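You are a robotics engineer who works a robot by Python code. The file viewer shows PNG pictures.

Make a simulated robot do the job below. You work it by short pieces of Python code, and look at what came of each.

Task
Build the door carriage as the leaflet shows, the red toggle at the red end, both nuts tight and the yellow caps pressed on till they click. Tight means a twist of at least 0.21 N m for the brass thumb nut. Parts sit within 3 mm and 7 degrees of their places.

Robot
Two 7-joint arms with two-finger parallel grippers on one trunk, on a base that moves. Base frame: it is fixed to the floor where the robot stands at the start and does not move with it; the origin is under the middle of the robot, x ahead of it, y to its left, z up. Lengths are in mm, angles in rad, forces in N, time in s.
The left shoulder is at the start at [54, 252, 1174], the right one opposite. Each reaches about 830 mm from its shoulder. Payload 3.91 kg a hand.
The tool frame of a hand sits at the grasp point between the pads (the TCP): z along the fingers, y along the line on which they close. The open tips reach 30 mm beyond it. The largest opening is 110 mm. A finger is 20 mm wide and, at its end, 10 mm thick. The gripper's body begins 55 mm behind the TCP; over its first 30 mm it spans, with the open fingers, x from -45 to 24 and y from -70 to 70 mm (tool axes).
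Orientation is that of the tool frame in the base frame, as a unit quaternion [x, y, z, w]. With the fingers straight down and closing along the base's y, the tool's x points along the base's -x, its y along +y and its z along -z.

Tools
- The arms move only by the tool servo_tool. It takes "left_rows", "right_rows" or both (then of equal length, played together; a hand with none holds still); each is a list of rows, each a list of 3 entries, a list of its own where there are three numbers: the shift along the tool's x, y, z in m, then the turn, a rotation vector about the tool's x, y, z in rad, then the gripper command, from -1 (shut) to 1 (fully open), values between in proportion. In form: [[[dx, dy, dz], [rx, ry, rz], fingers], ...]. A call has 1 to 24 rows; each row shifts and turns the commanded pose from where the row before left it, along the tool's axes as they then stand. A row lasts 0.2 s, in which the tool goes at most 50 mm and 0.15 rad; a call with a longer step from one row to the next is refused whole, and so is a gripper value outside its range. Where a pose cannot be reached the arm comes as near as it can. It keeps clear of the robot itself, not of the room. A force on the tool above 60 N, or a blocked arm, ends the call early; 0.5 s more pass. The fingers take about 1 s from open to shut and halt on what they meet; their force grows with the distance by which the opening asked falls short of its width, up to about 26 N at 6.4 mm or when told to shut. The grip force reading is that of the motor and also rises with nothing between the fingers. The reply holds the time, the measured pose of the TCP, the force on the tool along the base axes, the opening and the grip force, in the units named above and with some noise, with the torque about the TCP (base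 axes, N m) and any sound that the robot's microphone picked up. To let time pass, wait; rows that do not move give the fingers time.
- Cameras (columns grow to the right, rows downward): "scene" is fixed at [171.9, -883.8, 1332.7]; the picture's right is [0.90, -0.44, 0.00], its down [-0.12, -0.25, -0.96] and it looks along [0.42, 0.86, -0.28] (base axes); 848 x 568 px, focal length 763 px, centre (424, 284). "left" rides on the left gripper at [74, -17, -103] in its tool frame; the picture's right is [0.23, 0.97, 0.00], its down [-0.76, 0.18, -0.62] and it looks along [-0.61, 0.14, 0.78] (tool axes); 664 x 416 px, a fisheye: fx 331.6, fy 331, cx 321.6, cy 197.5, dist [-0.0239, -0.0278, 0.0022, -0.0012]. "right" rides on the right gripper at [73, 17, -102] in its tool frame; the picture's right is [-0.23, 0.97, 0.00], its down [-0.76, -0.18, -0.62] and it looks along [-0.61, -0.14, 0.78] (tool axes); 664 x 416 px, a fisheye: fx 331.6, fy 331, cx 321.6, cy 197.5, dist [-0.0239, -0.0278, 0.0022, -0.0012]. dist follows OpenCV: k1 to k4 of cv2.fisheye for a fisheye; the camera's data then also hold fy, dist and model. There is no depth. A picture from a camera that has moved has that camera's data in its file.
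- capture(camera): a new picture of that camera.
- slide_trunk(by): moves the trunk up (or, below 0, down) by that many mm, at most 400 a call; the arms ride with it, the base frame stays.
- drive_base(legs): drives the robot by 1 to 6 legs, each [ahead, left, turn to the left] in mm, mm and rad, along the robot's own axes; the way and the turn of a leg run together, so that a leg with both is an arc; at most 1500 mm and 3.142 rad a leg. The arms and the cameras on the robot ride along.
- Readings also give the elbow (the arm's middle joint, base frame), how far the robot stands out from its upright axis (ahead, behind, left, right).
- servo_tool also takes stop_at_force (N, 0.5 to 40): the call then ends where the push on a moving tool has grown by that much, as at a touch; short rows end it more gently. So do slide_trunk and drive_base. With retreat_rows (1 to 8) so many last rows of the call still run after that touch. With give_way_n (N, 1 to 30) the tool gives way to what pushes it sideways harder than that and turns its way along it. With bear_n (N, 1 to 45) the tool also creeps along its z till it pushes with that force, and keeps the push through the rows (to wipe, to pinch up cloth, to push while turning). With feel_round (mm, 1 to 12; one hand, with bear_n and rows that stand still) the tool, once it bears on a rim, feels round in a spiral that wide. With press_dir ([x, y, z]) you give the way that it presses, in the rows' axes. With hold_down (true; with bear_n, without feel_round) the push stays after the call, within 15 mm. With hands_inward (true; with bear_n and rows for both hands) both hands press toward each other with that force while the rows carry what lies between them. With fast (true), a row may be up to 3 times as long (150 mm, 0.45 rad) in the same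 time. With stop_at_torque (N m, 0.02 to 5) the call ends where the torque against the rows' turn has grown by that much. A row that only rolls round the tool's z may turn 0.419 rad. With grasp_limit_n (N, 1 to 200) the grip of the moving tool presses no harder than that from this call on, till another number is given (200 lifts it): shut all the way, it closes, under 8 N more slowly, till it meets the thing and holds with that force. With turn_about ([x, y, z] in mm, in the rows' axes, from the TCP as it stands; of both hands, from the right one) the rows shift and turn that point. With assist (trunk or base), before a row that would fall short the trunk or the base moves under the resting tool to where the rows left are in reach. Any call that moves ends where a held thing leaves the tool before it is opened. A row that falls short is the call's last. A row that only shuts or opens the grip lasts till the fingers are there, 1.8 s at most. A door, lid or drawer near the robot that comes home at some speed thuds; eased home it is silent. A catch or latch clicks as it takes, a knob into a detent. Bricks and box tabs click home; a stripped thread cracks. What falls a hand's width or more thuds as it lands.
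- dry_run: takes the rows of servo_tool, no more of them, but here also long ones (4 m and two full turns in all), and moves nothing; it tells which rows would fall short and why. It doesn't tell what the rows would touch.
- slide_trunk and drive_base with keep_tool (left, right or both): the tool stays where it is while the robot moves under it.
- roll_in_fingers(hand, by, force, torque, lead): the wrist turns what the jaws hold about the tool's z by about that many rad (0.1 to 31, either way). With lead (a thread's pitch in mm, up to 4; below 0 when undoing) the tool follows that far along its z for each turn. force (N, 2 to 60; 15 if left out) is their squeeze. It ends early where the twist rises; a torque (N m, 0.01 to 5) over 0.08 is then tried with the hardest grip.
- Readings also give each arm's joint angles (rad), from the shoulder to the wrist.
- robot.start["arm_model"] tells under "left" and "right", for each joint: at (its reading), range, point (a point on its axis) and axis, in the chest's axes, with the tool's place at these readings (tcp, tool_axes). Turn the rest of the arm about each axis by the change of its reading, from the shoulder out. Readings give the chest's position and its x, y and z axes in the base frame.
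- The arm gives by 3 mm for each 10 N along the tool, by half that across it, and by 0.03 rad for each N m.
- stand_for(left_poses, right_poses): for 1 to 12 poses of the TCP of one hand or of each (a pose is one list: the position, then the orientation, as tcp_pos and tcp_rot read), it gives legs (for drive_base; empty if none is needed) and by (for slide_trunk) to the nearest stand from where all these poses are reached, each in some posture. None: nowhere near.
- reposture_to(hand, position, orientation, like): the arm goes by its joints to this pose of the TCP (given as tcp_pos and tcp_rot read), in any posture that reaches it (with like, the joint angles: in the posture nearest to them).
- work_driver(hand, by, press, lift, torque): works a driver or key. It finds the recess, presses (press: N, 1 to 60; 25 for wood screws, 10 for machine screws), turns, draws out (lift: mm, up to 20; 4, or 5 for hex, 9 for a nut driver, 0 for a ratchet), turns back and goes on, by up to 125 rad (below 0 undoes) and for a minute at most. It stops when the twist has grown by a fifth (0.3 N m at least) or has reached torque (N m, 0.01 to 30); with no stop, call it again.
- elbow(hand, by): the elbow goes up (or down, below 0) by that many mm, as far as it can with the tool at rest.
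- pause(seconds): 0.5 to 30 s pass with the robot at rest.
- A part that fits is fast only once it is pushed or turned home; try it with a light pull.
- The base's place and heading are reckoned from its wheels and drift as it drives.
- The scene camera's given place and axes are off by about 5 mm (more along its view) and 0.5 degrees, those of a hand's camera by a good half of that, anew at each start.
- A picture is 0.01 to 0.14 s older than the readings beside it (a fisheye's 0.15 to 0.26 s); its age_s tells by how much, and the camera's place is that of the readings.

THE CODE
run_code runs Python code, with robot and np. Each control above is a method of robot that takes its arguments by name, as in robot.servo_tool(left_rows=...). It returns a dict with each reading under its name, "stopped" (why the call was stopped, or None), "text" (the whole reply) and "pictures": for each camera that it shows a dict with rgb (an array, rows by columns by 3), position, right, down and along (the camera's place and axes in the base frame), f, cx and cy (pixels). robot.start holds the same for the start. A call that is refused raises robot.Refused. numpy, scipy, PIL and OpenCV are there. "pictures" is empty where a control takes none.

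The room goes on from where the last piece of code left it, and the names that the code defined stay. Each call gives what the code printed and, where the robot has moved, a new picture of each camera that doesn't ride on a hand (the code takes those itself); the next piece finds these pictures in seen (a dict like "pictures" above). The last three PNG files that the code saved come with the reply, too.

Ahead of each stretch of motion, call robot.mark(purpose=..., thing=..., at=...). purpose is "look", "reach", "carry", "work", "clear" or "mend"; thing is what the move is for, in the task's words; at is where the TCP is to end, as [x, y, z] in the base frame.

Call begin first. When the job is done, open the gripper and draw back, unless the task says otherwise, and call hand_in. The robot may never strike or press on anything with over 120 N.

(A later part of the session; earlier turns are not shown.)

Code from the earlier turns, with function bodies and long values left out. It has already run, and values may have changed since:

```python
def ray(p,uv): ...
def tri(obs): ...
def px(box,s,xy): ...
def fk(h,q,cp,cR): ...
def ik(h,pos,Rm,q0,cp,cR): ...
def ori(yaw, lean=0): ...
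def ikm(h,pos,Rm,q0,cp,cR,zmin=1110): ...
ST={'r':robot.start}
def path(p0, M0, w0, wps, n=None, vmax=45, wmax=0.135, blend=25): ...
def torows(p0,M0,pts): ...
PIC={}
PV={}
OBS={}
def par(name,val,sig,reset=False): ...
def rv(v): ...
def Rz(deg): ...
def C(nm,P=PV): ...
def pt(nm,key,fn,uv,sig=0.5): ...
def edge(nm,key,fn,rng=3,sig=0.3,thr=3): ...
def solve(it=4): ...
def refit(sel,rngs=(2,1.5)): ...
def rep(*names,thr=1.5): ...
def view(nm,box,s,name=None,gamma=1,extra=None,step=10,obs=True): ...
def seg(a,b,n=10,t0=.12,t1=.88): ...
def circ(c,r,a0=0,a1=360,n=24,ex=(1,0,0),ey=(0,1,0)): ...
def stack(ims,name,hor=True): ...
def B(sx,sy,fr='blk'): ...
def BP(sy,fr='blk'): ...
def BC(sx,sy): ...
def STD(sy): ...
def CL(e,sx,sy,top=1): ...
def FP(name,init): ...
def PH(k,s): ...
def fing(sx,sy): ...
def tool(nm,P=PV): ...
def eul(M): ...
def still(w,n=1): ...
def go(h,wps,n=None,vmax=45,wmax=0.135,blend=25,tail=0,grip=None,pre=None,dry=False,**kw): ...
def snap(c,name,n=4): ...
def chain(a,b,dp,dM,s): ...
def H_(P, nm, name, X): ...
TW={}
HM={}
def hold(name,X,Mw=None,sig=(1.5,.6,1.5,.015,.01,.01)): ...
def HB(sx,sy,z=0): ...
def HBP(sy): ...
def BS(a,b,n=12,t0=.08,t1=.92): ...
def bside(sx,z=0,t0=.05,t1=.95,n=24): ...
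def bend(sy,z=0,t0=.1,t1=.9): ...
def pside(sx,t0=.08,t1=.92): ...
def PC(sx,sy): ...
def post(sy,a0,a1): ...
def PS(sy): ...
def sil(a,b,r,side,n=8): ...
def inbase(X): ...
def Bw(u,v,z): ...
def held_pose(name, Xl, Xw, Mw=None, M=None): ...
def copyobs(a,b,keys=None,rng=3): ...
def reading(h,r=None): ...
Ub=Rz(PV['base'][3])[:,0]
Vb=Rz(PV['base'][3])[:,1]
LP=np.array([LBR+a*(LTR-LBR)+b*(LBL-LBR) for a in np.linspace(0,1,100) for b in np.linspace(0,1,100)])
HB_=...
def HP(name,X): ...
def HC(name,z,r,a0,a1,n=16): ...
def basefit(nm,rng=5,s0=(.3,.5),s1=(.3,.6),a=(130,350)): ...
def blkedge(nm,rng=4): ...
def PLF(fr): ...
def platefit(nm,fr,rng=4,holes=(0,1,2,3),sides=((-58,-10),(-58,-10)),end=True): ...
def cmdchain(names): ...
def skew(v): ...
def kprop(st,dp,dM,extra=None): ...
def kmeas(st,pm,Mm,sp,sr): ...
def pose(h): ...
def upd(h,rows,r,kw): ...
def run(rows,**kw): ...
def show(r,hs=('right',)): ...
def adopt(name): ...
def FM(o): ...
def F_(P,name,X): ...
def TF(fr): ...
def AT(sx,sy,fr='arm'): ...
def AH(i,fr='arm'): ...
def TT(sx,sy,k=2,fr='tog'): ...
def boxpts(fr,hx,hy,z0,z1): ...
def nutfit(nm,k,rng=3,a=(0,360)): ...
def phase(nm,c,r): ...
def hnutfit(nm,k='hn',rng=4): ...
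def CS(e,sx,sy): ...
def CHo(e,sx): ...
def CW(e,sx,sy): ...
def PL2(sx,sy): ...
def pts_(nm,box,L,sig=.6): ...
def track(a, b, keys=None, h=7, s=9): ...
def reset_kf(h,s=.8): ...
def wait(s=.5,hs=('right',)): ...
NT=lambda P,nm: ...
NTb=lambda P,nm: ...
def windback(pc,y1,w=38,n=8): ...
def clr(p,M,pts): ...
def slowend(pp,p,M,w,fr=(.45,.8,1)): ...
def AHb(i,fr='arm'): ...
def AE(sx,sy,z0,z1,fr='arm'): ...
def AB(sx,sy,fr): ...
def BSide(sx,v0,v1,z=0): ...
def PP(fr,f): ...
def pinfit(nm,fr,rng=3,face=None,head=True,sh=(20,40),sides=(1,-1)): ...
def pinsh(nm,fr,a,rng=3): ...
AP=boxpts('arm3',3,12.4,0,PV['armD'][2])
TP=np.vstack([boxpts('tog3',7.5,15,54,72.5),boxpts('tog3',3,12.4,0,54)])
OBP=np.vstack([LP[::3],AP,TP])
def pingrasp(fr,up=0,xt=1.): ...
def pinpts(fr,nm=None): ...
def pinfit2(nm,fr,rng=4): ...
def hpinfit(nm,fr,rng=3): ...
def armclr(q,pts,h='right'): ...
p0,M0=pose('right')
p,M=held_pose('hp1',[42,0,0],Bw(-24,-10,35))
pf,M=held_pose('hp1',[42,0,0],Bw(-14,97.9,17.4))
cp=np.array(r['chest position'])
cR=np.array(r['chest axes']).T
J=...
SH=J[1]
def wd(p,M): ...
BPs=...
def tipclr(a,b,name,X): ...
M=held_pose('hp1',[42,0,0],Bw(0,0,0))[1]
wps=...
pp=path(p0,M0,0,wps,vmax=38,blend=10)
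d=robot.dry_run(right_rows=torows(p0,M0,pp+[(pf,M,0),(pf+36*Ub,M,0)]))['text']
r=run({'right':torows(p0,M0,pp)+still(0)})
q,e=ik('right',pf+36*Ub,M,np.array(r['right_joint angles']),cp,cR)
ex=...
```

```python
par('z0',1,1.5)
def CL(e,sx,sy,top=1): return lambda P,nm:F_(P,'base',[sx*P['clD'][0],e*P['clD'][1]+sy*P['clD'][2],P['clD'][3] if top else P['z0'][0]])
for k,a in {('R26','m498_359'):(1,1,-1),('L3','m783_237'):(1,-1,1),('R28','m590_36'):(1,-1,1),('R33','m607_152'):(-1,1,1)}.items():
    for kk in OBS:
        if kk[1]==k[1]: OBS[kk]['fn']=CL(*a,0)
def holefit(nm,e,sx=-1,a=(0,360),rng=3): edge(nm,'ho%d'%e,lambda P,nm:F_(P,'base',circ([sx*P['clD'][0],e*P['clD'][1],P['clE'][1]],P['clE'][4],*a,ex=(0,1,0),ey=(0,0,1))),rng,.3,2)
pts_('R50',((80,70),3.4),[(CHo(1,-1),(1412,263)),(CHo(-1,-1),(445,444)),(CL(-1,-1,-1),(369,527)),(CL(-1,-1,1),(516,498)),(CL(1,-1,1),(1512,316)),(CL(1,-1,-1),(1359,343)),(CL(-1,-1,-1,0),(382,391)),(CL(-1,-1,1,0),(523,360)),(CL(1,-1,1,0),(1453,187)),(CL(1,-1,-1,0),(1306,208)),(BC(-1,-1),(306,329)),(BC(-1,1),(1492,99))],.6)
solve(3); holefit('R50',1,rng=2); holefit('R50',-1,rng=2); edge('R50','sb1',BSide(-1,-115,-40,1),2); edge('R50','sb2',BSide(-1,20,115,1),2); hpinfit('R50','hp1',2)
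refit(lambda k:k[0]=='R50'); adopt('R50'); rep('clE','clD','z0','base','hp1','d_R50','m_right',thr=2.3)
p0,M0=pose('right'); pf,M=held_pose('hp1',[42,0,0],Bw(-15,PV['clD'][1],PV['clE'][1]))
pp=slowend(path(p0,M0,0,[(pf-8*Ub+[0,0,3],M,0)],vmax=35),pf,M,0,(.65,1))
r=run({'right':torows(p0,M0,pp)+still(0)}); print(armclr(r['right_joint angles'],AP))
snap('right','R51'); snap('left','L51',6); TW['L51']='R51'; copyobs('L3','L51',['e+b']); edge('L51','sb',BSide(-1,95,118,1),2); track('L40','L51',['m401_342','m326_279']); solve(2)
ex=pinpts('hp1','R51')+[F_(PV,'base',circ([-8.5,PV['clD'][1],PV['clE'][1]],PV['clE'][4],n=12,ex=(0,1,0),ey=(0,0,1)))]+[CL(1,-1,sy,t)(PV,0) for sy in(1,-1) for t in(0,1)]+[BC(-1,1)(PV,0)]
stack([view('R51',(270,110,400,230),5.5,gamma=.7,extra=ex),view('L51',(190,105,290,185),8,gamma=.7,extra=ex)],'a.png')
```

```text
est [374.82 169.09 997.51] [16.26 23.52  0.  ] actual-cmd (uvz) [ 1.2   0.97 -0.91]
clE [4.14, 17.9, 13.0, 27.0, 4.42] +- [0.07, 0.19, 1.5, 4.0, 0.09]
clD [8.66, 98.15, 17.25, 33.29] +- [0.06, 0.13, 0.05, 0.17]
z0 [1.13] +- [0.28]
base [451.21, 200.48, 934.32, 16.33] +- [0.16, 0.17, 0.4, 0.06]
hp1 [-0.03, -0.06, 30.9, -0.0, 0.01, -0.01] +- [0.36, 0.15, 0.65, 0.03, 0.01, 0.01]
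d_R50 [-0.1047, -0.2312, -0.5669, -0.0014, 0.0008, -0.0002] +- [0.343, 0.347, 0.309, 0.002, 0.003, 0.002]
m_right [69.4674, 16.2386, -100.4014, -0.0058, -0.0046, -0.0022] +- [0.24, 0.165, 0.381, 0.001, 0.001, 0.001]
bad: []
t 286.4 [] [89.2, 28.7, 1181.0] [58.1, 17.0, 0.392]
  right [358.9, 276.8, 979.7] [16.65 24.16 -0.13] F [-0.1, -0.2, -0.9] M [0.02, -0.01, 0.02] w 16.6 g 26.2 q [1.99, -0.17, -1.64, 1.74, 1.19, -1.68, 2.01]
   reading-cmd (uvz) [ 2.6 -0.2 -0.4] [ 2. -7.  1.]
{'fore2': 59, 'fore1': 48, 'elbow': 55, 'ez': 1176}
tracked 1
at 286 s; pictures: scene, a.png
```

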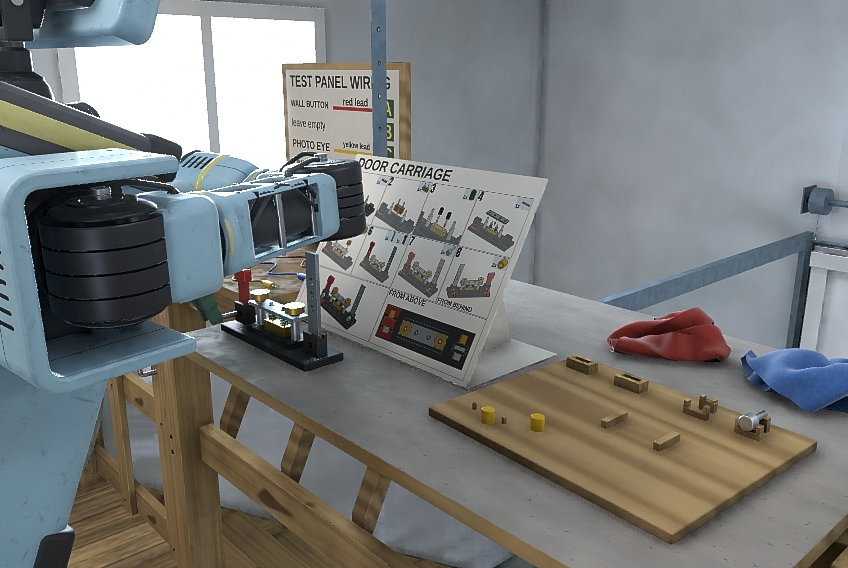

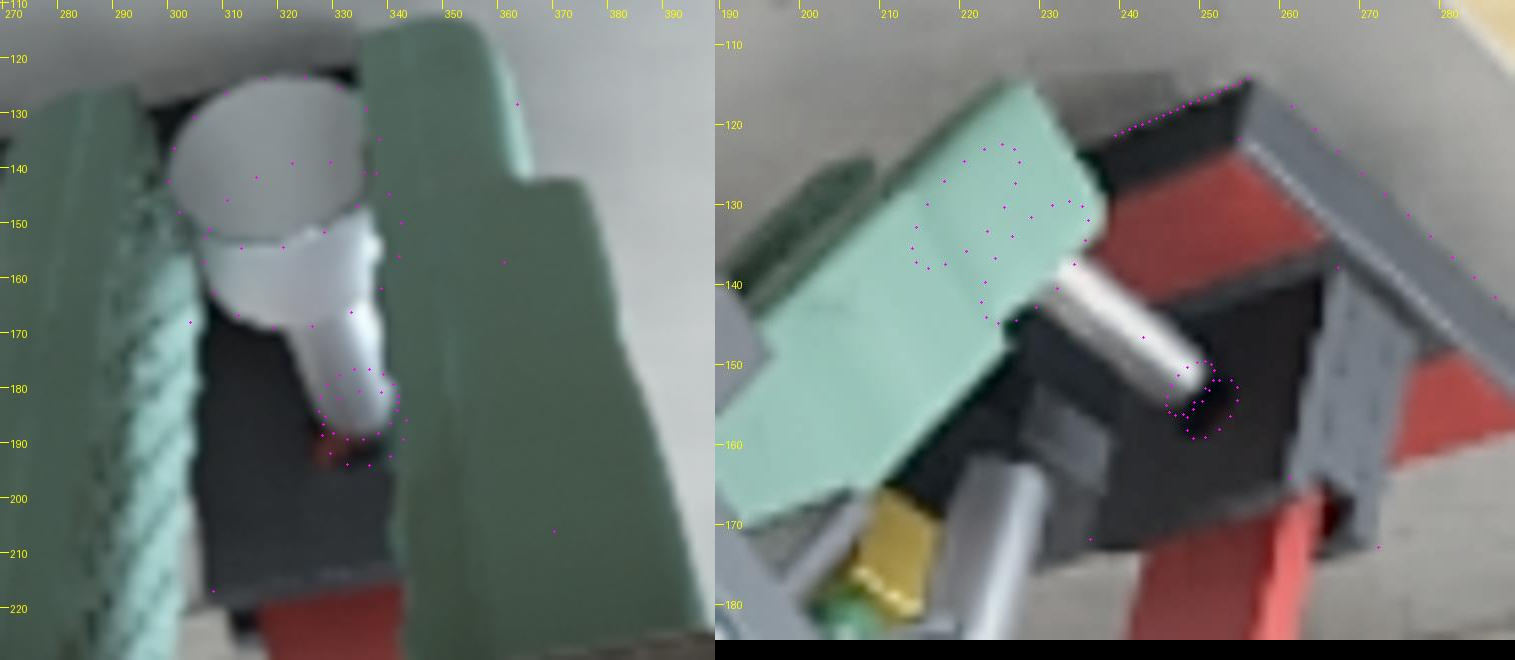

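```python
def CE(e,a,b,n=12): return lambda P,nm:seg(CL(e,*a)(P,nm),CL(e,*b)(P,nm),n,*(.15,.85))
def cledge(e,sx,y0,z0,y1,z1,n=10): return lambda P,nm:F_(P,'base',seg([sx*P['clD'][0],e*P['clD'][1]+y0*P['clD'][2],z0*P['clD'][3]],[sx*P['clD'][0],e*P['clD'][1]+y1*P['clD'][2],z1*P['clD'][3]],n,0,1))
pts_('R51',((270,110),5.5),[(CL(1,-1,-1),(203,593))],.7)
pts_('L51',((190-715/8,105),8),[(CL(1,-1,1),(1284,480)),(CL(1,1,1),(1375,551)),(CL(1,-1,1,0),(1330,272)),(BC(-1,1),(1243,138))],.6)
solve(2); holefit('R51',1,-1,(70,165),2); edge('R51','ct',cledge(1,-1,-.9,1,.1,1),2,.3,1.5); edge('R51','cs',cledge(1,-1,-1,.55,-1,.95),2)
hpinfit('R51','hp1',2); pinfit('L51','hp1',2,None,False,(21,39)); edge('L51','cs',cledge(1,-1,1,.15,1,.9),2)
edge('L51','tip',lambda P,nm:H_(P,nm,'hp1',circ([P['pinD'][3]-.4,0,0],P['pinD'][2]-.4,-10,70,8,ex=(0,1,0),ey=(0,0,1))),2,.6)
refit(lambda k:k[0] in('R51','L51')); adopt('R51'); rep('hp1','d_R51','d_L51',thr=2.3)
print(inbase(H_(PV,'R51','hp1',[[0,0,0],[42,0,0]])),PV['clD'],PV['clE'])
stack([view('R51',(295,160,355,230),8,gamma=.55),view('L51',(220,130,280,180),11,gamma=.55)],'a.png')
```

```text
est [358.13 276.91 980.27] [16.67 24.09 -0.05] actual-cmd (uvz) [ 1.38  1.08 -0.18]
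hp1 [0.48, 0.07, 30.05, -0.0, 0.01, -0.01] +- [0.27, 0.13, 0.5, 0.03, 0.01, 0.01]
d_R51 [-1.3263, 1.1553, 0.1808, 0.0009, 0.0014, 0.0008] +- [0.522, 0.287, 0.352, 0.003, 0.003, 0.003]
d_L51 [-0.1243, 1.3642, 0.4222, 0.0017, 0.0001, 0.0003] +- [0.566, 0.511, 0.543, 0.002, 0.002, 0.002]
bad: []
[[-56.03  99.71  18.34]
 [-14.03  99.76  18.78]] [ 8.688 98.069 17.243 33.285] [ 4.137 18.017 13.    27.     4.42 ]
at 286 s; pictures: a.png
```

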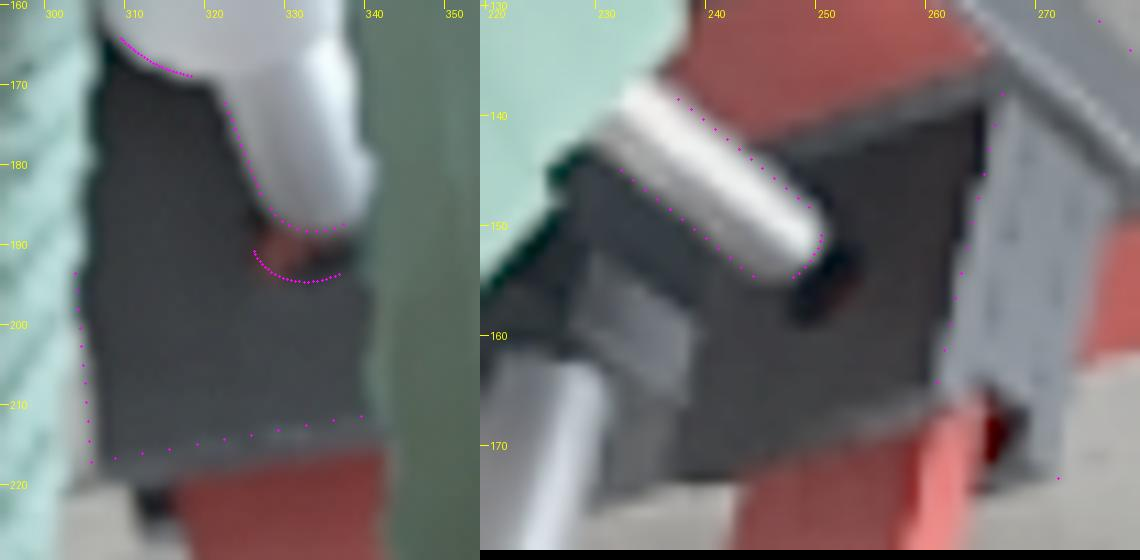

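```python
del OBS[('R51','cs')]
pt('R51','cs1',lambda P,nm:F_(P,'base',[-P['clD'][0],P['clD'][1]-P['clD'][2],P['clD'][3]]),(306.5,217.0),.5)
refit(lambda k:k[0] in('R51','L51')); adopt('R51'); print(inbase(H_(PV,'R51','hp1',[[0,0,0],[42,0,0]])))
p0,M0=pose('right'); t,Mt=tool('R51'); tip=H_(PV,'R51','hp1',[42,0,0]); off=(Bw(0,PV['clD'][1],PV['clE'][1])-tip); off-=Ub*(off@Ub); dc=(t-p0); dc-=Ub*(dc@Ub)
sh=off+.5*dc; print(sh@Rz(16.3))
pts=[(p0+sh+Ub*u,M0,0) for u in(2,4,6,8,10,12,14.5,17,20,23,27,31,35,38,40)]
r=run({'right':torows(p0,M0,pts)},stop_at_force=6); print((reading('right')[0]-PIC['R51']['tcp'])@Rz(16.3))
snap('right','R52'); snap('left','L52'); TW['L52']='R52'
stack([view('R52',(270,110,400,230),4,gamma=.7,extra=pinpts('hp1','R52')),view('L52',(200,115,300,195),6,gamma=.7)],'a.png')
```

```text
est [358.09 276.75 980.33] [16.67 24.09 -0.09] actual-cmd (uvz) [ 1.31  0.96 -0.1 ]
[[-55.95  99.51  18.25]
 [-13.96  99.55  18.66]]
[-0.    -0.977 -0.697]
t 290.1 ["stopped in row 15 (right hand): the force on the tool changed by as much as was asked; the commanded pose now lies on the row's line, as far along as the tool got"] [88.9, 28.4, 1180.9] [58.2, 17.0, 0.392]
  right [392.6, 286.6, 980.1] [16.71 23.66 -0.46] F [-1.7, -2.4, -0.6] M [-0.03, 0.07, -0.03] w 16.6 g 26.1 q [1.99, -0.14, -1.65, 1.66, 1.2, -1.63, 1.91]
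   reading-cmd (uvz) [-2.5 -0.2  0. ] [-6.  2. -0.]
[35.211 -0.802 -0.332]
at 290 s; pictures: scene, a.png
```

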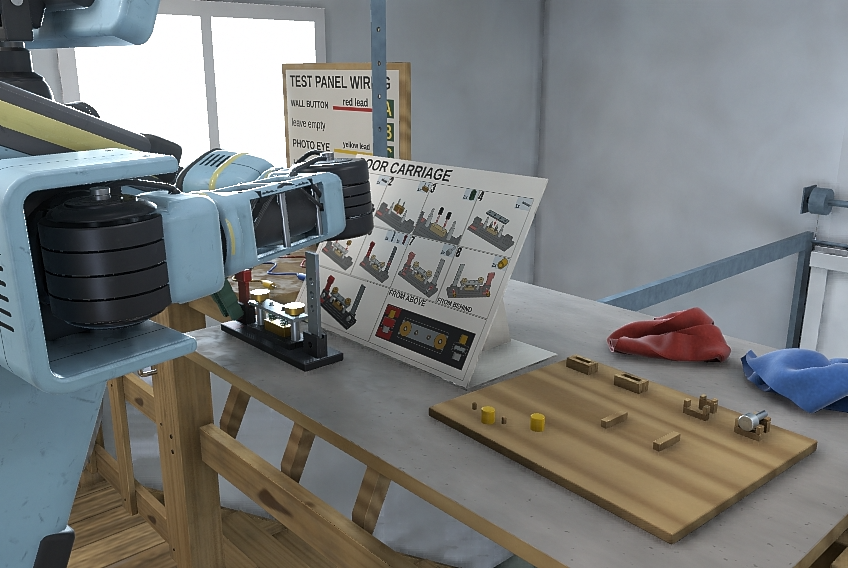

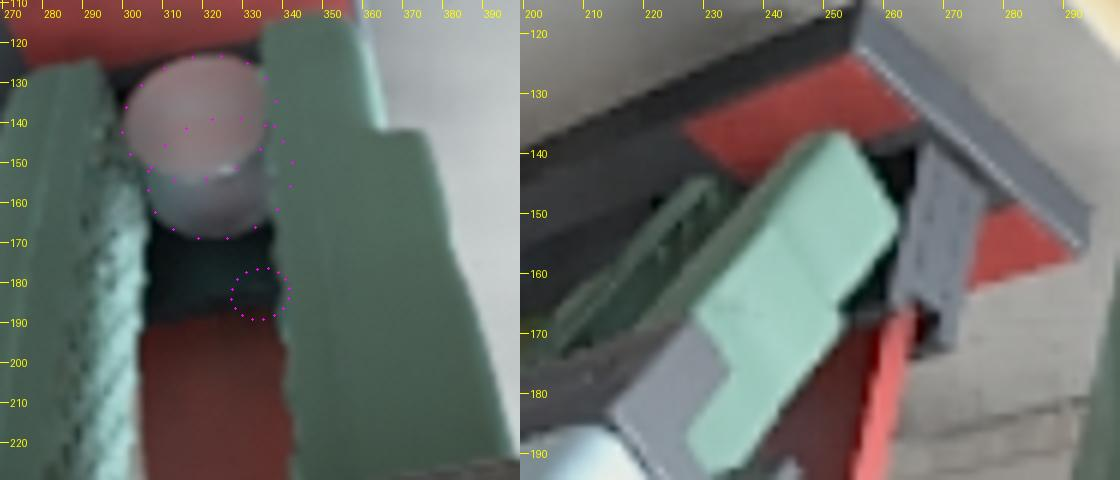

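```python
p0,M0=pose('right'); pa,M=pingrasp('pin2',13,1.5)
ARC=[Bw(-80,-60,70),Bw(-80,-112,76),Bw(-56,-150,82),Bw(-23,-215,88),Bw(25,-330,95)]
wps=[(p0-30*Ub+[0,0,14],M0,25)]+[(a,M0,25) for a in ARC]+[(pa+[0,0,30]-25*Ub,M,24),(pa+[0,0,9],M,24)]
pp=slowend(path(p0,M0,25,wps,vmax=48,blend=10),pa,M,24,(.65,1)); print(len(pp),[min(clr(a,b,OBP).values()) for a,b,_ in pp])
rows=still(25)+torows(p0,M0,pp)+still(24); print(len(rows)); d=robot.dry_run(right_rows=rows[:24])['text']; print(d); assert d.startswith('every')
robot.mark(purpose='reach',thing='second clevis pin',at=pingrasp('pin2')[0].tolist())
if len(rows)>24: r=run({'right':rows[:1]}); rows=rows[1:]
r=run({'right':rows})
snap('right','R53'); snap('left','L53')
pinfit2('R53','pin2',5); refit(lambda k:k[0]=='R53',(4,3,2,1.5)); adopt('R53'); rep('pin2','d_R53',thr=2.3)
stack([view('R53',(260,80,380,190),4,gamma=.8),view('L53',(200,115,300,230),4,gamma=.7)],'a.png')
```

```text
22 [35.2, 55.0, 61.0, 53.0, 57.7, 56.9, 34.5, 17.6, 52.5, 95.0, 127.5, 110.5, 93.6, 93.9, 114.4, 146.7, 184.9, 225.2, 245.5, 245.1, 245.0, 244.9]
24
every row is in reach
t 295.4 [] [89.3, 28.7, 1180.7] [58.1, 17.0, 0.392]
  right [816.2, -352.7, 992.4] [12.84 23.23  0.27] F [0.9, -0.3, 0.0] M [0.03, 0.01, 0.02] w 24.6 g 0.1 q [1.99, 1.26, -1.61, 1.16, 1.56, -1.14, 0.07]
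   reading-cmd (uvz) [ 0.2 -1.3 -0.1] [ 5. -3. -1.]
est [ 816.77 -353.51  993.  ] [12.95 23.13  0.23] actual-cmd (uvz) [ 0.03 -0.87  0.36]
pin2 [826.39, -350.04, 952.21, 12.82] +- [0.43, 0.31, 0.53, 0.2]
d_R53 [-0.202, 0.1049, 0.443, -0.0009, 0.0016, 0.0017] +- [0.556, 0.333, 0.533, 0.003, 0.003, 0.003]
bad: []
at 295 s; pictures: scene, a.png
```

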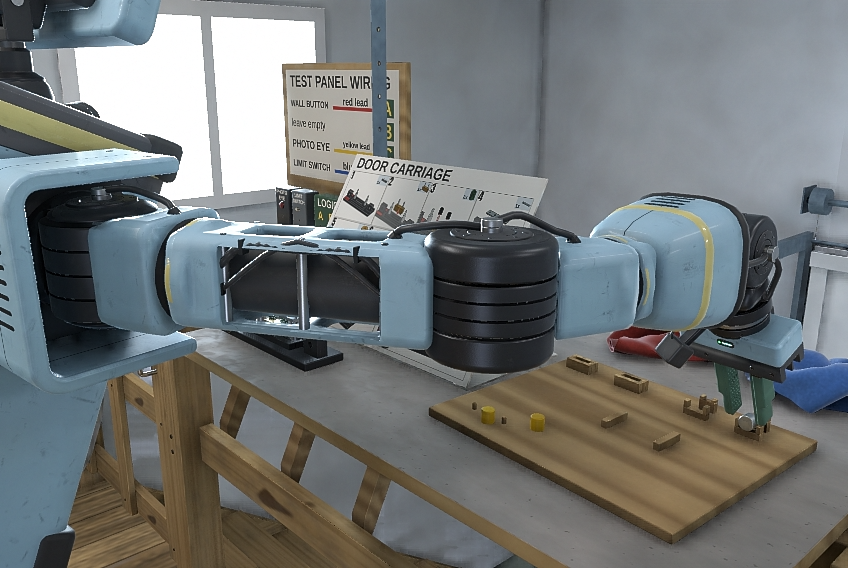

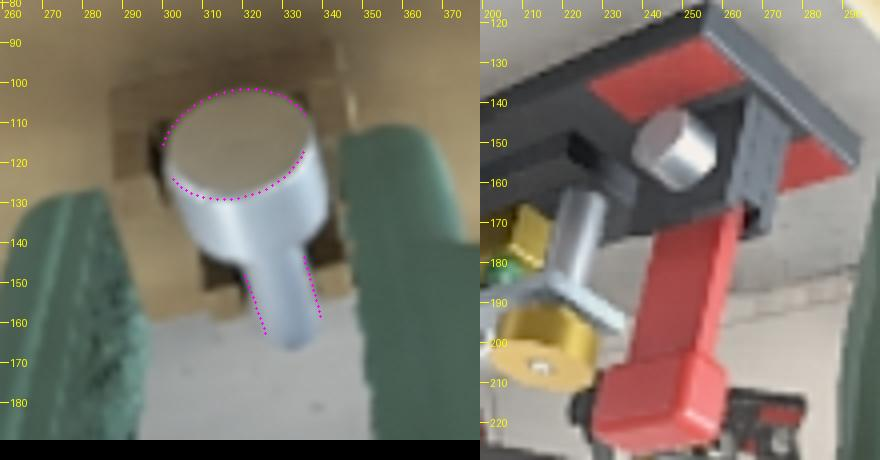

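```python
p0,M0=pose('right'); pts=[(*pingrasp('pin2',u,.5),24) for u in(9,5,3,1.5,0,-1,-2)]
r=run({'right':torows(p0,M0,pts)},stop_at_force=2.5); print((reading('right')[0]-pingrasp('pin2',0,.5)[0])@Rz(13))
assert r['stopped']
r=run({'right':still(0,2)}); assert 15.9<r['right_width']<18.5
HM['hp2']=HM['hp1']; par('hp2',PV['hp1'],[1.2,.3,.5,.01,.015,.02],True)
snap('right','R54'); hpinfit('R54','hp2',3); refit(lambda k:k[0]=='R54'); rep('hp1','hp2',thr=2.3)
robot.mark(purpose='carry',thing='second clevis pin',at=Bw(-32,-98,47).tolist())
p0,M0=pose('right'); pf,M=held_pose('hp2',[42,0,0],Bw(-16,-PV['clD'][1],PV['clE'][1]))
print(eul(M),clr(pf+37.3*Ub,M,AP))
pl=p0+[0,0,14]
wps=[(pl+[0,0,35]-40*Ub,M0,0)]+[(a,M,0) for a in ARC[:1:-1]]+[(Bw(-79,-114,70),M,0),(pf-7*Ub+[0,0,8],M,0)]
pp=[(p0+[0,0,5],M0,0),(pl,M0,0)]+slowend(path(pl,M0,0,wps,vmax=38,blend=10),pf,M,0,(.65,1)); print(len(pp),[min(clr(a,b,OBP).values()) for a,b,_ in pp],[tipclr(a,b,'hp2',[42,0,0]) for a,b,_ in pp][-8:])
rows=torows(p0,M0,pp)+still(0); d=robot.dry_run(right_rows=rows)['text']; print(d)
stack([view('R48',(280,105,360,200),4,gamma=.8),view('R54',(280,105,360,200),4,gamma=.8)],'a.png')
```

```text
t 297.1 ["stopped in row 6 (right hand): the force on the tool changed by as much as was asked; the commanded pose now lies on the row's line, as far along as the tool got"] [89.2, 28.7, 1180.7] [58.1, 17.0, 0.392]
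  right [815.0, -352.3, 981.6] [12.77 23.28  0.22] F [0.7, 0.2, 0.4] M [0.0, 0.02, 0.0] w 24.6 g 0.1 q [1.96, 1.26, -1.61, 1.16, 1.56, -1.12, 0.08]
   reading-cmd (uvz) [ 0.1 -1.2  3.3] [ 5. -4.  1.]
[ 0.174 -1.19   2.333]
t 297.9 [] [89.2, 28.7, 1180.7] [58.1, 17.0, 0.392]
  right [815.0, -352.3, 981.5] [12.83 23.23  0.21] F [-0.6, 0.0, -0.4] M [0.0, 0.03, -0.03] w 16.5 g 25.6 q [1.96, 1.26, -1.61, 1.17, 1.56, -1.12, 0.08]
   reading-cmd (uvz) [-0.2 -0.  -0.7] [ 3. -2.  2.]
hp1 [0.5, 0.07, 29.89, -0.0, 0.01, -0.01] +- [0.27, 0.13, 0.48, 0.03, 0.01, 0.01]
hp2 [0.26, -0.15, 30.4, -0.0, 0.01, -0.0] +- [0.3, 0.15, 0.43, 0.01, 0.01, 0.01]
bad: [(('R18', 'pin1h-1'), 2.3)]
[16.91 23.55 -0.23] {'body': 10.3, 'body2': 22.2, 'cam': 119.7, 'wrist': 52.2, 'flange': 36.5}
23 [245.2, 245.3, 245.7, 248.0, 222.2, 189.7, 159.1, 131.7, 109.8, 97.2, 97.7, 109.3, 122.0, 118.8, 84.6, 50.5, 20.2, 26.8, 44.7, 55.6, 54.5, 49.9, 47.5] [123, 87, 55, 24, 16, 15, 10, 8]
every row is in reach
at 298 s; pictures: scene, a.png
```

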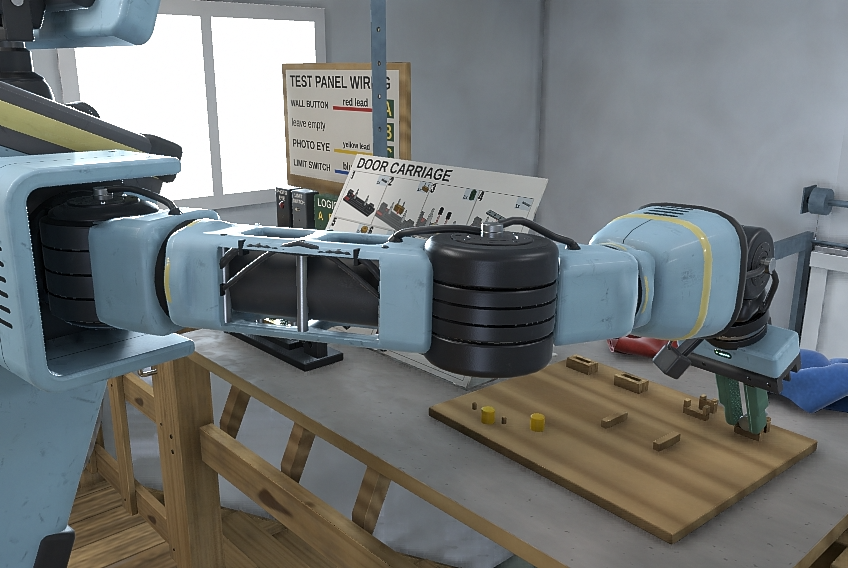

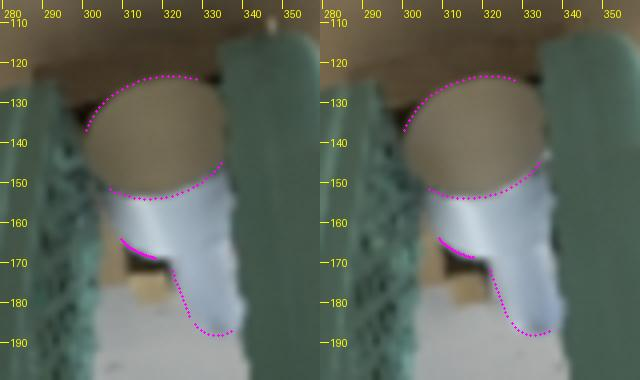

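```python
r=run({'right':rows}); print(armclr(r['right_joint angles'],AP))
snap('right','R55'); snap('left','L55',6); snap('scene','S55',4); TW['L55']=TW['S55']='R55'; copyobs('L3','L55',['e+b']); edge('L55','sb',BSide(-1,0,118,1),2); track('L51','L55',['m1284_480','m1375_551','m1330_272','m1243_138']); solve(2)
ex=pinpts('hp2','R55')+[F_(PV,'base',circ([-8.6,-PV['clD'][1],PV['clE'][1]],PV['clE'][4],n=12,ex=(0,1,0),ey=(0,0,1)))]+[CL(-1,-1,sy,t)(PV,0) for sy in(1,-1) for t in(0,1)]+[BC(-1,-1)(PV,0)]
stack([view('R55',(270,110,380,230),5.5,gamma=.6,extra=ex),view('L55',(115,160,175,215),9,gamma=.6,extra=ex),view('S55',(270,320,330,375),9,gamma=.6,extra=ex)],'a.png')
```

```text
t 302.8 [] [88.2, 31.1, 1181.8] [58.1, 17.0, 0.392]
  right [411.5, 87.8, 978.1] [16.74 23.42 -0.5 ] F [0.1, -0.1, 0.1] M [-0.06, 0.0, -0.01] w 16.5 g 26.5 q [1.99, 0.41, -1.66, 2.37, 1.17, -1.71, 2.06]
   reading-cmd (uvz) [0.8 1.8 0.1] [-5.  1. -5.]
{'fore2': 71, 'fore1': 98, 'elbow': 212, 'ez': 1177}
tracked 3
at 303 s; pictures: scene, a.png
```

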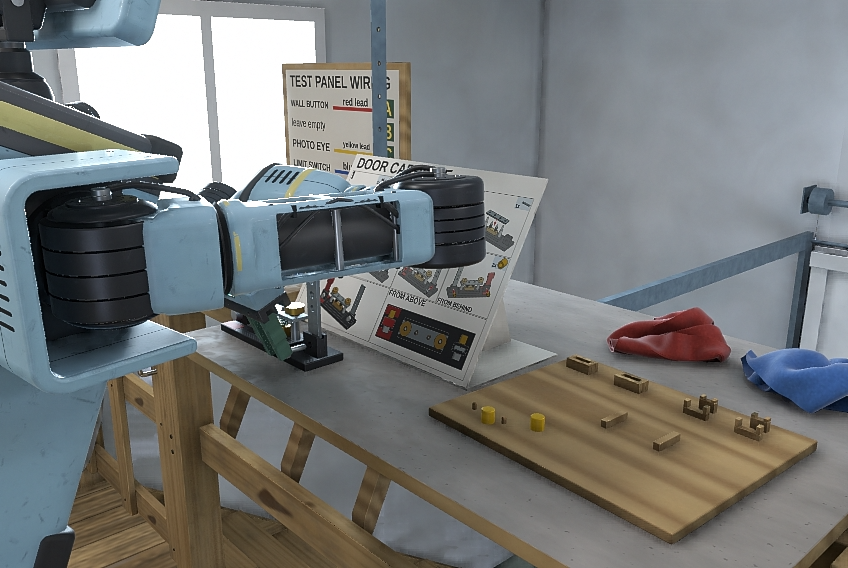

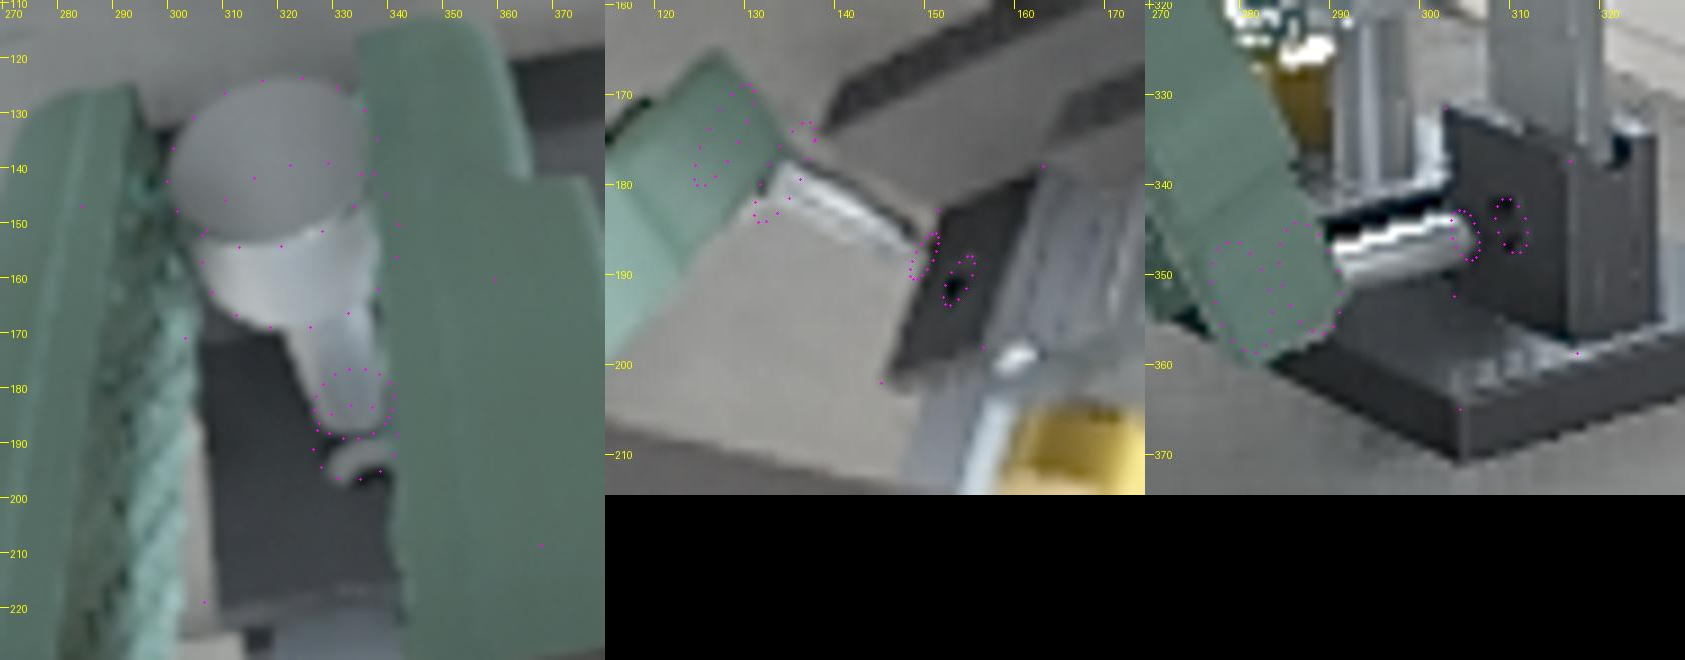

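```python
pts_('R55',((270,110),5.5),[(CL(-1,-1,-1),(216,611))],.5)
solve(2); holefit('R55',-1,-1,(80,190),2); edge('R55','ct',cledge(-1,-1,-.9,1,.05,1),2,.3,1.2); edge('R55','cs',cledge(-1,-1,-1,.4,-1,.95),2.5)
edge('R55','sb',BSide(-1,-70,-20,1),3)
hpinfit('R55','hp2',2); pinfit('S55','hp2',1.5,None,False,(21,39))
refit(lambda k:k[0] in('R55','S55')); adopt('R55'); rep('hp2','d_R55',thr=2.4)
print(inbase(H_(PV,'R55','hp2',[[0,0,0],[42,0,0]])),PV['clD'],PV['clE'])
p0,M0=pose('right'); t,Mt=tool('R55'); tip=H_(PV,'R55','hp2',[42,0,0]); off=(Bw(0,-PV['clD'][1],PV['clE'][1])-tip); off-=Ub*(off@Ub); dc=(t-p0); dc-=Ub*(dc@Ub)
sh=off+.5*dc; print(sh@Rz(16.3)); assert np.linalg.norm(sh)<2
pts=[(p0+sh+Ub*u,M0,0) for u in(2,4,6,8,10,12,14.5,17,20,23,27,31,35,38,40,42)]
r=run({'right':torows(p0,M0,pts)},stop_at_force=6); print((reading('right')[0]-PIC['R55']['tcp'])@Rz(16.3))
snap('right','R56'); snap('scene','S56',3); TW['S56']='R56'
stack([view('R55',(295,160,355,230),6,gamma=.55),view('R56',(270,110,400,230),3.5,gamma=.7,extra=pinpts('hp2','R56')),view('S56',(270,300,345,375),6,gamma=.7)],'a.png')
```

```text
est [410.27  87.15 980.52] [17.   23.36 -0.72] actual-cmd (uvz) [-1.04  0.59  0.48]
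hp2 [0.28, -0.15, 30.33, -0.0, 0.01, -0.0] +- [0.24, 0.13, 0.37, 0.01, 0.01, 0.01]
d_R55 [-1.696, -1.5256, -0.0267, -0.0037, -0.0, 0.003] +- [0.436, 0.274, 0.324, 0.002, 0.003, 0.002]
bad: []
[[-59.5  -97.55  18.08]
 [-17.5  -97.63  18.  ]] [ 8.695 98.025 17.25  33.252] [ 4.138 17.975 13.    27.     4.295]
[-0.    -0.086  0.213]
t 306.6 ["stopped in row 16 (right hand): the force on the tool changed by as much as was asked; the commanded pose now lies on the row's line, as far along as the tool got"] [87.8, 30.7, 1181.8] [58.2, 17.0, 0.392]
  right [447.4, 98.7, 979.8] [16.75 23.29 -0.61] F [-0.4, -1.6, -0.1] M [-0.03, 0.04, 0.01] w 16.5 g 26.0 q [1.99, 0.45, -1.65, 2.27, 1.16, -1.66, 1.92]
   reading-cmd (uvz) [-4.   1.6  0.7] [-3.  2. -5.]
[37.016 -0.108  0.397]
at 307 s; pictures: scene, a.png
```

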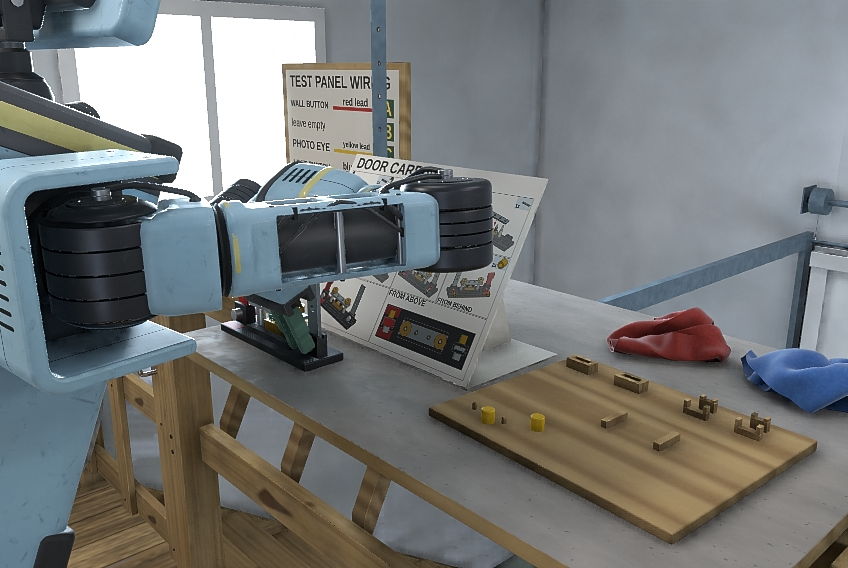

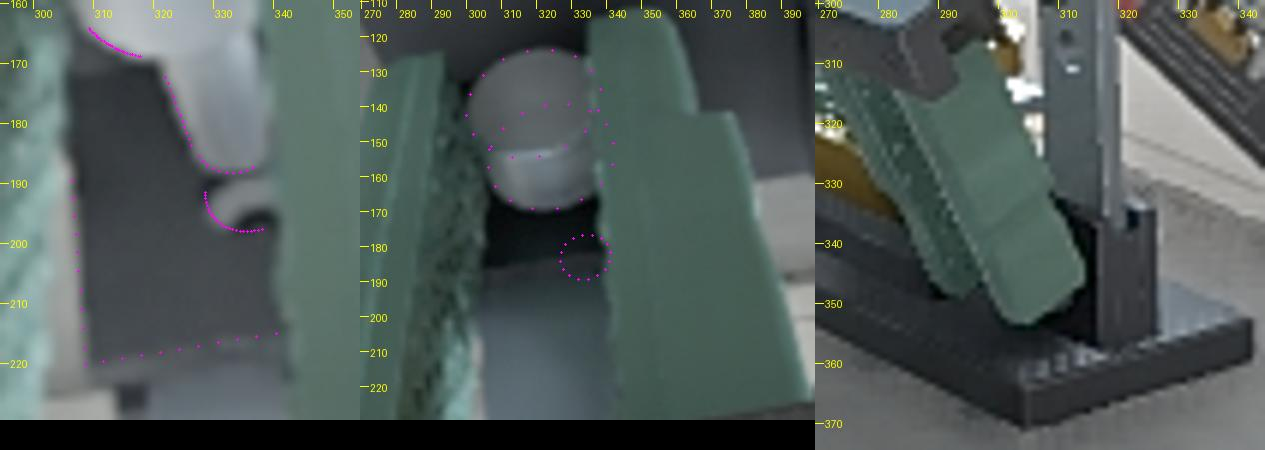

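```python
t,M=tool('R1')
for n,uv in dict(top=(150,50),left=(134,65),bot=(150.5,82),right=(166,67),br0=(197,55),br1=(163,62),cab=(150,40)).items():
    o,d=ray(C('S0'),uv); o=M.T@(o-t); d=M.T@d; print(n,(o+d*(12-o[1])/d[1]).round(0))
pg=[tri([(C('R3'),px((220,0),5,(753,334))),(C('R4'),px((220,40),4,(643,207))),(C('S0'),px((450,260),5,(268,785)))]),tri([(C('R2'),px((220,0),6,(836,632))),(C('S0'),px((450,260),5,(122,714)))])]
print(pg,[inbase(p[0]) for p in pg],inbase(PV['cap1']),inbase(PV['cap2']),inbase(PV['bc']),PV['capD'],PV['pkD'])
HB_['cam']=([62,0,-128],[98,34,-90]); HB_['body']=([-24,-70,-93],[24,70,-55]); HB_['body2']=([-45,-20,-93],[-24,20,-55])
def orir(yaw,lean,roll=0): return rv(-np.radians(roll)*Rz(yaw)[:,0])@ori(yaw,lean)   # roll>0: top of the hand leans to the left
BY=PV['base'][3]; BETA=18
def capgrasp(k,yaw,al,s=14,zc=25,back=0):
    M=ori(yaw,al); return np.r_[PV[k][:2],PV[k][2]-17+s]-(zc+back)*M[:,2],M
for k,yw,al in[('cap2',BY,45),('cap1',BY+5,42),('cap1',BY+8,45),('cap1',BY+85,45)]:
    p,M=capgrasp(k,yw,al); print(k,yw,al,wd(p,M),wd(p+[0,0,25],M),[(M.T@(g[0]-p)).round(1) for g in pg])
# nominal hold after the regrip: cap frame = open end, x from open end toward closed end
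Mb=ori(0,-BETA); HM['hc0']=Mb.T; c0=np.array([10,0,31.5])+Mb.T@np.array([-3.3,0,.5]); par('hc0',np.r_[c0,0,0,0],1,True); print(c0)
for v,roll in[(-98,12),(-98,15),(98,-10),(98,0)]:
    for u in(26,9):
        M=orir(BY,-BETA,roll); p,M=held_pose('hc0',[0,0,0],Bw(u,v,18),M=M); q,mg,j=ikm('right',p,M,np.array([2.,.2,-1.6,1.2,1.8,-1.5,1.3]),cp,cR,1170)
        print(v,roll,u,inbase(p),clr(p,M,OBP),wd(p,M),q.round(2),round(mg,2),armclr(q,AP),armclr(q,LP[::5]))
```

```text
top [  83.   12. -128.]
left [ 101.   12. -113.]
bot [ 85.  12. -97.]
right [  66.   12. -111.]
br0 [  29.   12. -124.]
br1 [  69.   12. -116.]
cab [  82.   12. -137.]
[(array([ 603.8, -201.8,  943.4]), [0.4, 0.6, 0.8]), (array([ 592.7, -153.1,  943.6]), [0.7, 0.7])] [array([  33.11, -428.89,    8.91]), array([  36.16, -379.04,    9.11])] [  23.24 -412.91   16.19] [  50.94 -463.61   16.4 ] [   0.48 -336.68   -1.13] [ 7.893 18.   ] [ 8.799 29.391 11.833 10.274 20.    62.   ]
cap2 16.347165917923295 45 302 297 [array([15.8, 34.7, 15.6]), array([13.5, 84.6, 17.6])]
cap1 21.347165917923295 42 266 261 [array([ -3.4, -16.8,  33.8]), array([-9. , 32.6, 38.6])]
cap1 24.347165917923295 45 266 260 [array([ -2.3, -17.2,  33.4]), array([-9.5, 31.7, 40.3])]
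cap1 101.34716591792329 45 448 444 [array([ 13.7, -11.2,  17.4]), array([-21.8,  -9.9,  52.5])]
[13.293  0.    32.044]
-98 12 26 [ 48.54 -92.52  43.79] {'body': 39.9, 'body2': 25.2, 'cam': 15.5, 'wrist': 22.9, 'flange': 44.2} 524 [ 2.11  0.26 -1.85  1.42  1.98 -1.66  1.26] 0.35 {'fore2': 49, 'fore1': 81, 'elbow': 182, 'ez': 1212} {'fore2': 49, 'fore1': 96, 'elbow': 164, 'ez': 1212}
-98 12 9 [ 31.54 -92.52  43.79] {'body': 22.9, 'body2': 39.9, 'cam': 14.8, 'wrist': 37.6, 'flange': 27.6} 510 [ 2.1   0.28 -1.82  1.5   1.96 -1.66  1.32] 0.35 {'fore2': 39, 'fore1': 77, 'elbow': 187, 'ez': 1209} {'fore2': 61, 'fore1': 102, 'elbow': 163, 'ez': 1209}
-98 15 26 [ 48.54 -91.18  43.47] {'body': 38.4, 'body2': 24.3, 'cam': 22.4, 'wrist': 20.5, 'flange': 45.6} 530 [ 2.15  0.21 -1.91  1.39  2.02 -1.66  1.25] 0.35 {'fore2': 49, 'fore1': 78, 'elbow': 176, 'ez': 1223} {'fore2': 49, 'fore1': 98, 'elbow': 170, 'ez': 1223}
-98 15 9 [ 31.54 -91.18  43.47] {'body': 22.9, 'body2': 39.0, 'cam': 21.4, 'wrist': 35.2, 'flange': 29.3} 515 [ 2.14  0.24 -1.88  1.47  2.   -1.66  1.32] 0.35 {'fore2': 39, 'fore1': 74, 'elbow': 181, 'ez': 1220} {'fore2': 61, 'fore1': 105, 'elbow': 168, 'ez': 1220}
98 -10 26 [48.54 93.42 43.97] {'body': 37.5, 'body2': 26.4, 'cam': 58.8, 'wrist': 24.7, 'flange': 47.5} 590 [ 1.96 -0.09 -1.62  1.    1.94 -1.48  1.15] 0.31 {'fore2': 27, 'fore1': 27, 'elbow': 63, 'ez': 1168} {'fore2': 48, 'fore1': 90, 'elbow': 151, 'ez': 1168}
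98 -10 9 [31.54 93.42 43.97] {'body': 22.3, 'body2': 41.1, 'cam': 58.3, 'wrist': 39.3, 'flange': 56.0} 577 [ 1.96 -0.06 -1.62  1.1   1.93 -1.46  1.22] 0.34 {'fore2': 22, 'fore1': 27, 'elbow': 70, 'ez': 1168} {'fore2': 59, 'fore1': 97, 'elbow': 149, 'ez': 1168}
98 0 26 [48.54 98.   44.37] {'body': 38.1, 'body2': 28.6, 'cam': 60.2, 'wrist': 30.9, 'flange': 48.5} 613 [ 1.96 -0.23 -1.61  0.8   1.87 -1.66  1.15] 0.16 {'fore2': 38, 'fore1': 25, 'elbow': 39, 'ez': 1168} {'fore2': 52, 'fore1': 98, 'elbow': 166, 'ez': 1168}
98 0 9 [31.54 98.   44.37] {'body': 23.2, 'body2': 43.3, 'cam': 59.8, 'wrist': 45.6, 'flange': 57.4} 601 [ 1.95 -0.2  -1.6   0.92  1.87 -1.64  1.23] 0.2 {'fore2': 33, 'fore1': 25, 'elbow': 43, 'ez': 1167} {'fore2': 63, 'fore1': 103, 'elbow': 162, 'ez': 1167}
at 307 s; pictures: none, as the robot has not moved
```

```python
p0,M0=pose('right'); pg_,M=capgrasp('cap2',BY,45); pa=pg_+[0,0,24]
wps=[(p0-22*Ub+[0,0,14],M0,25),(Bw(-54,-150,82),M0,25),(Bw(-22,-215,88),M0,25),(Bw(30,-330,88),ori(BY,27),25),(Bw(42,-430,75),ori(BY,41),25),(pa+[0,0,8],M,25)]
pp=slowend(path(p0,M0,25,wps,vmax=42,blend=10),pa,M,25,(.65,1)); print(len(pp),[min(clr(a,b,OBP).values()) for a,b,_ in pp],[wd(a,b) for a,b,_ in pp])
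rows=still(25)+torows(p0,M0,pp)+still(25); d=robot.dry_run(right_rows=rows)['text']; print(d); assert d.startswith('every')
robot.mark(purpose='reach',thing='yellow cap',at=pg_.tolist())
r=run({'right':rows}); print(r['right_elbow'])
snap('right','R57'); snap('left','L57'); snap('scene','S57',3)
c=PV['cap2']; par('pinR',np.r_[Bw(-20.7,-98,18),BY],[1.5,.4,.4,.5]); par('pinL',np.r_[Bw(-20.7,98,18),BY],[1.5,.4,.4,.5])
stack([view('R57',(240,60,460,190),3.5,gamma=.8,extra=[circ(c,7.9),circ(c-[0,0,17],7.9),circ(PV['cap1'],7.9)]),view('L57',(125,170,175,220),8,gamma=.7,extra=pinpts('pinR')[:2]),view('S57',(290,320,345,370),8,gamma=.7,extra=pinpts('pinR')[:3])],'a.png')
```

```text
14 [20.1, 31.6, 38.0, 32.6, 49.4, 84.0, 120.7, 119.3, 126.1, 129.5, 144.0, 150.8, 148.6, 147.3] [316, 292, 273, 270, 271, 275, 284, 293, 289, 292, 295, 296, 297, 297]
every row is in reach
t 310.3 [] [88.0, 31.0, 1181.9] [58.1, 17.0, 0.392]
  right [613.8, -234.0, 988.1] [16.02 44.91  0.33] F [-0.3, -0.1, 0.3] M [-0.01, -0.02, 0.0] w 24.5 g 0.2 q [1.92, 1.75, -1.71, 2.37, 0.79, -0.9, 1.01]
   reading-cmd (uvz) [ 0.6  1.5 -0.6] [ 4.  3. -2.]
[303.8, -517.3, 1172.5]
at 310 s; pictures: scene, a.png
```

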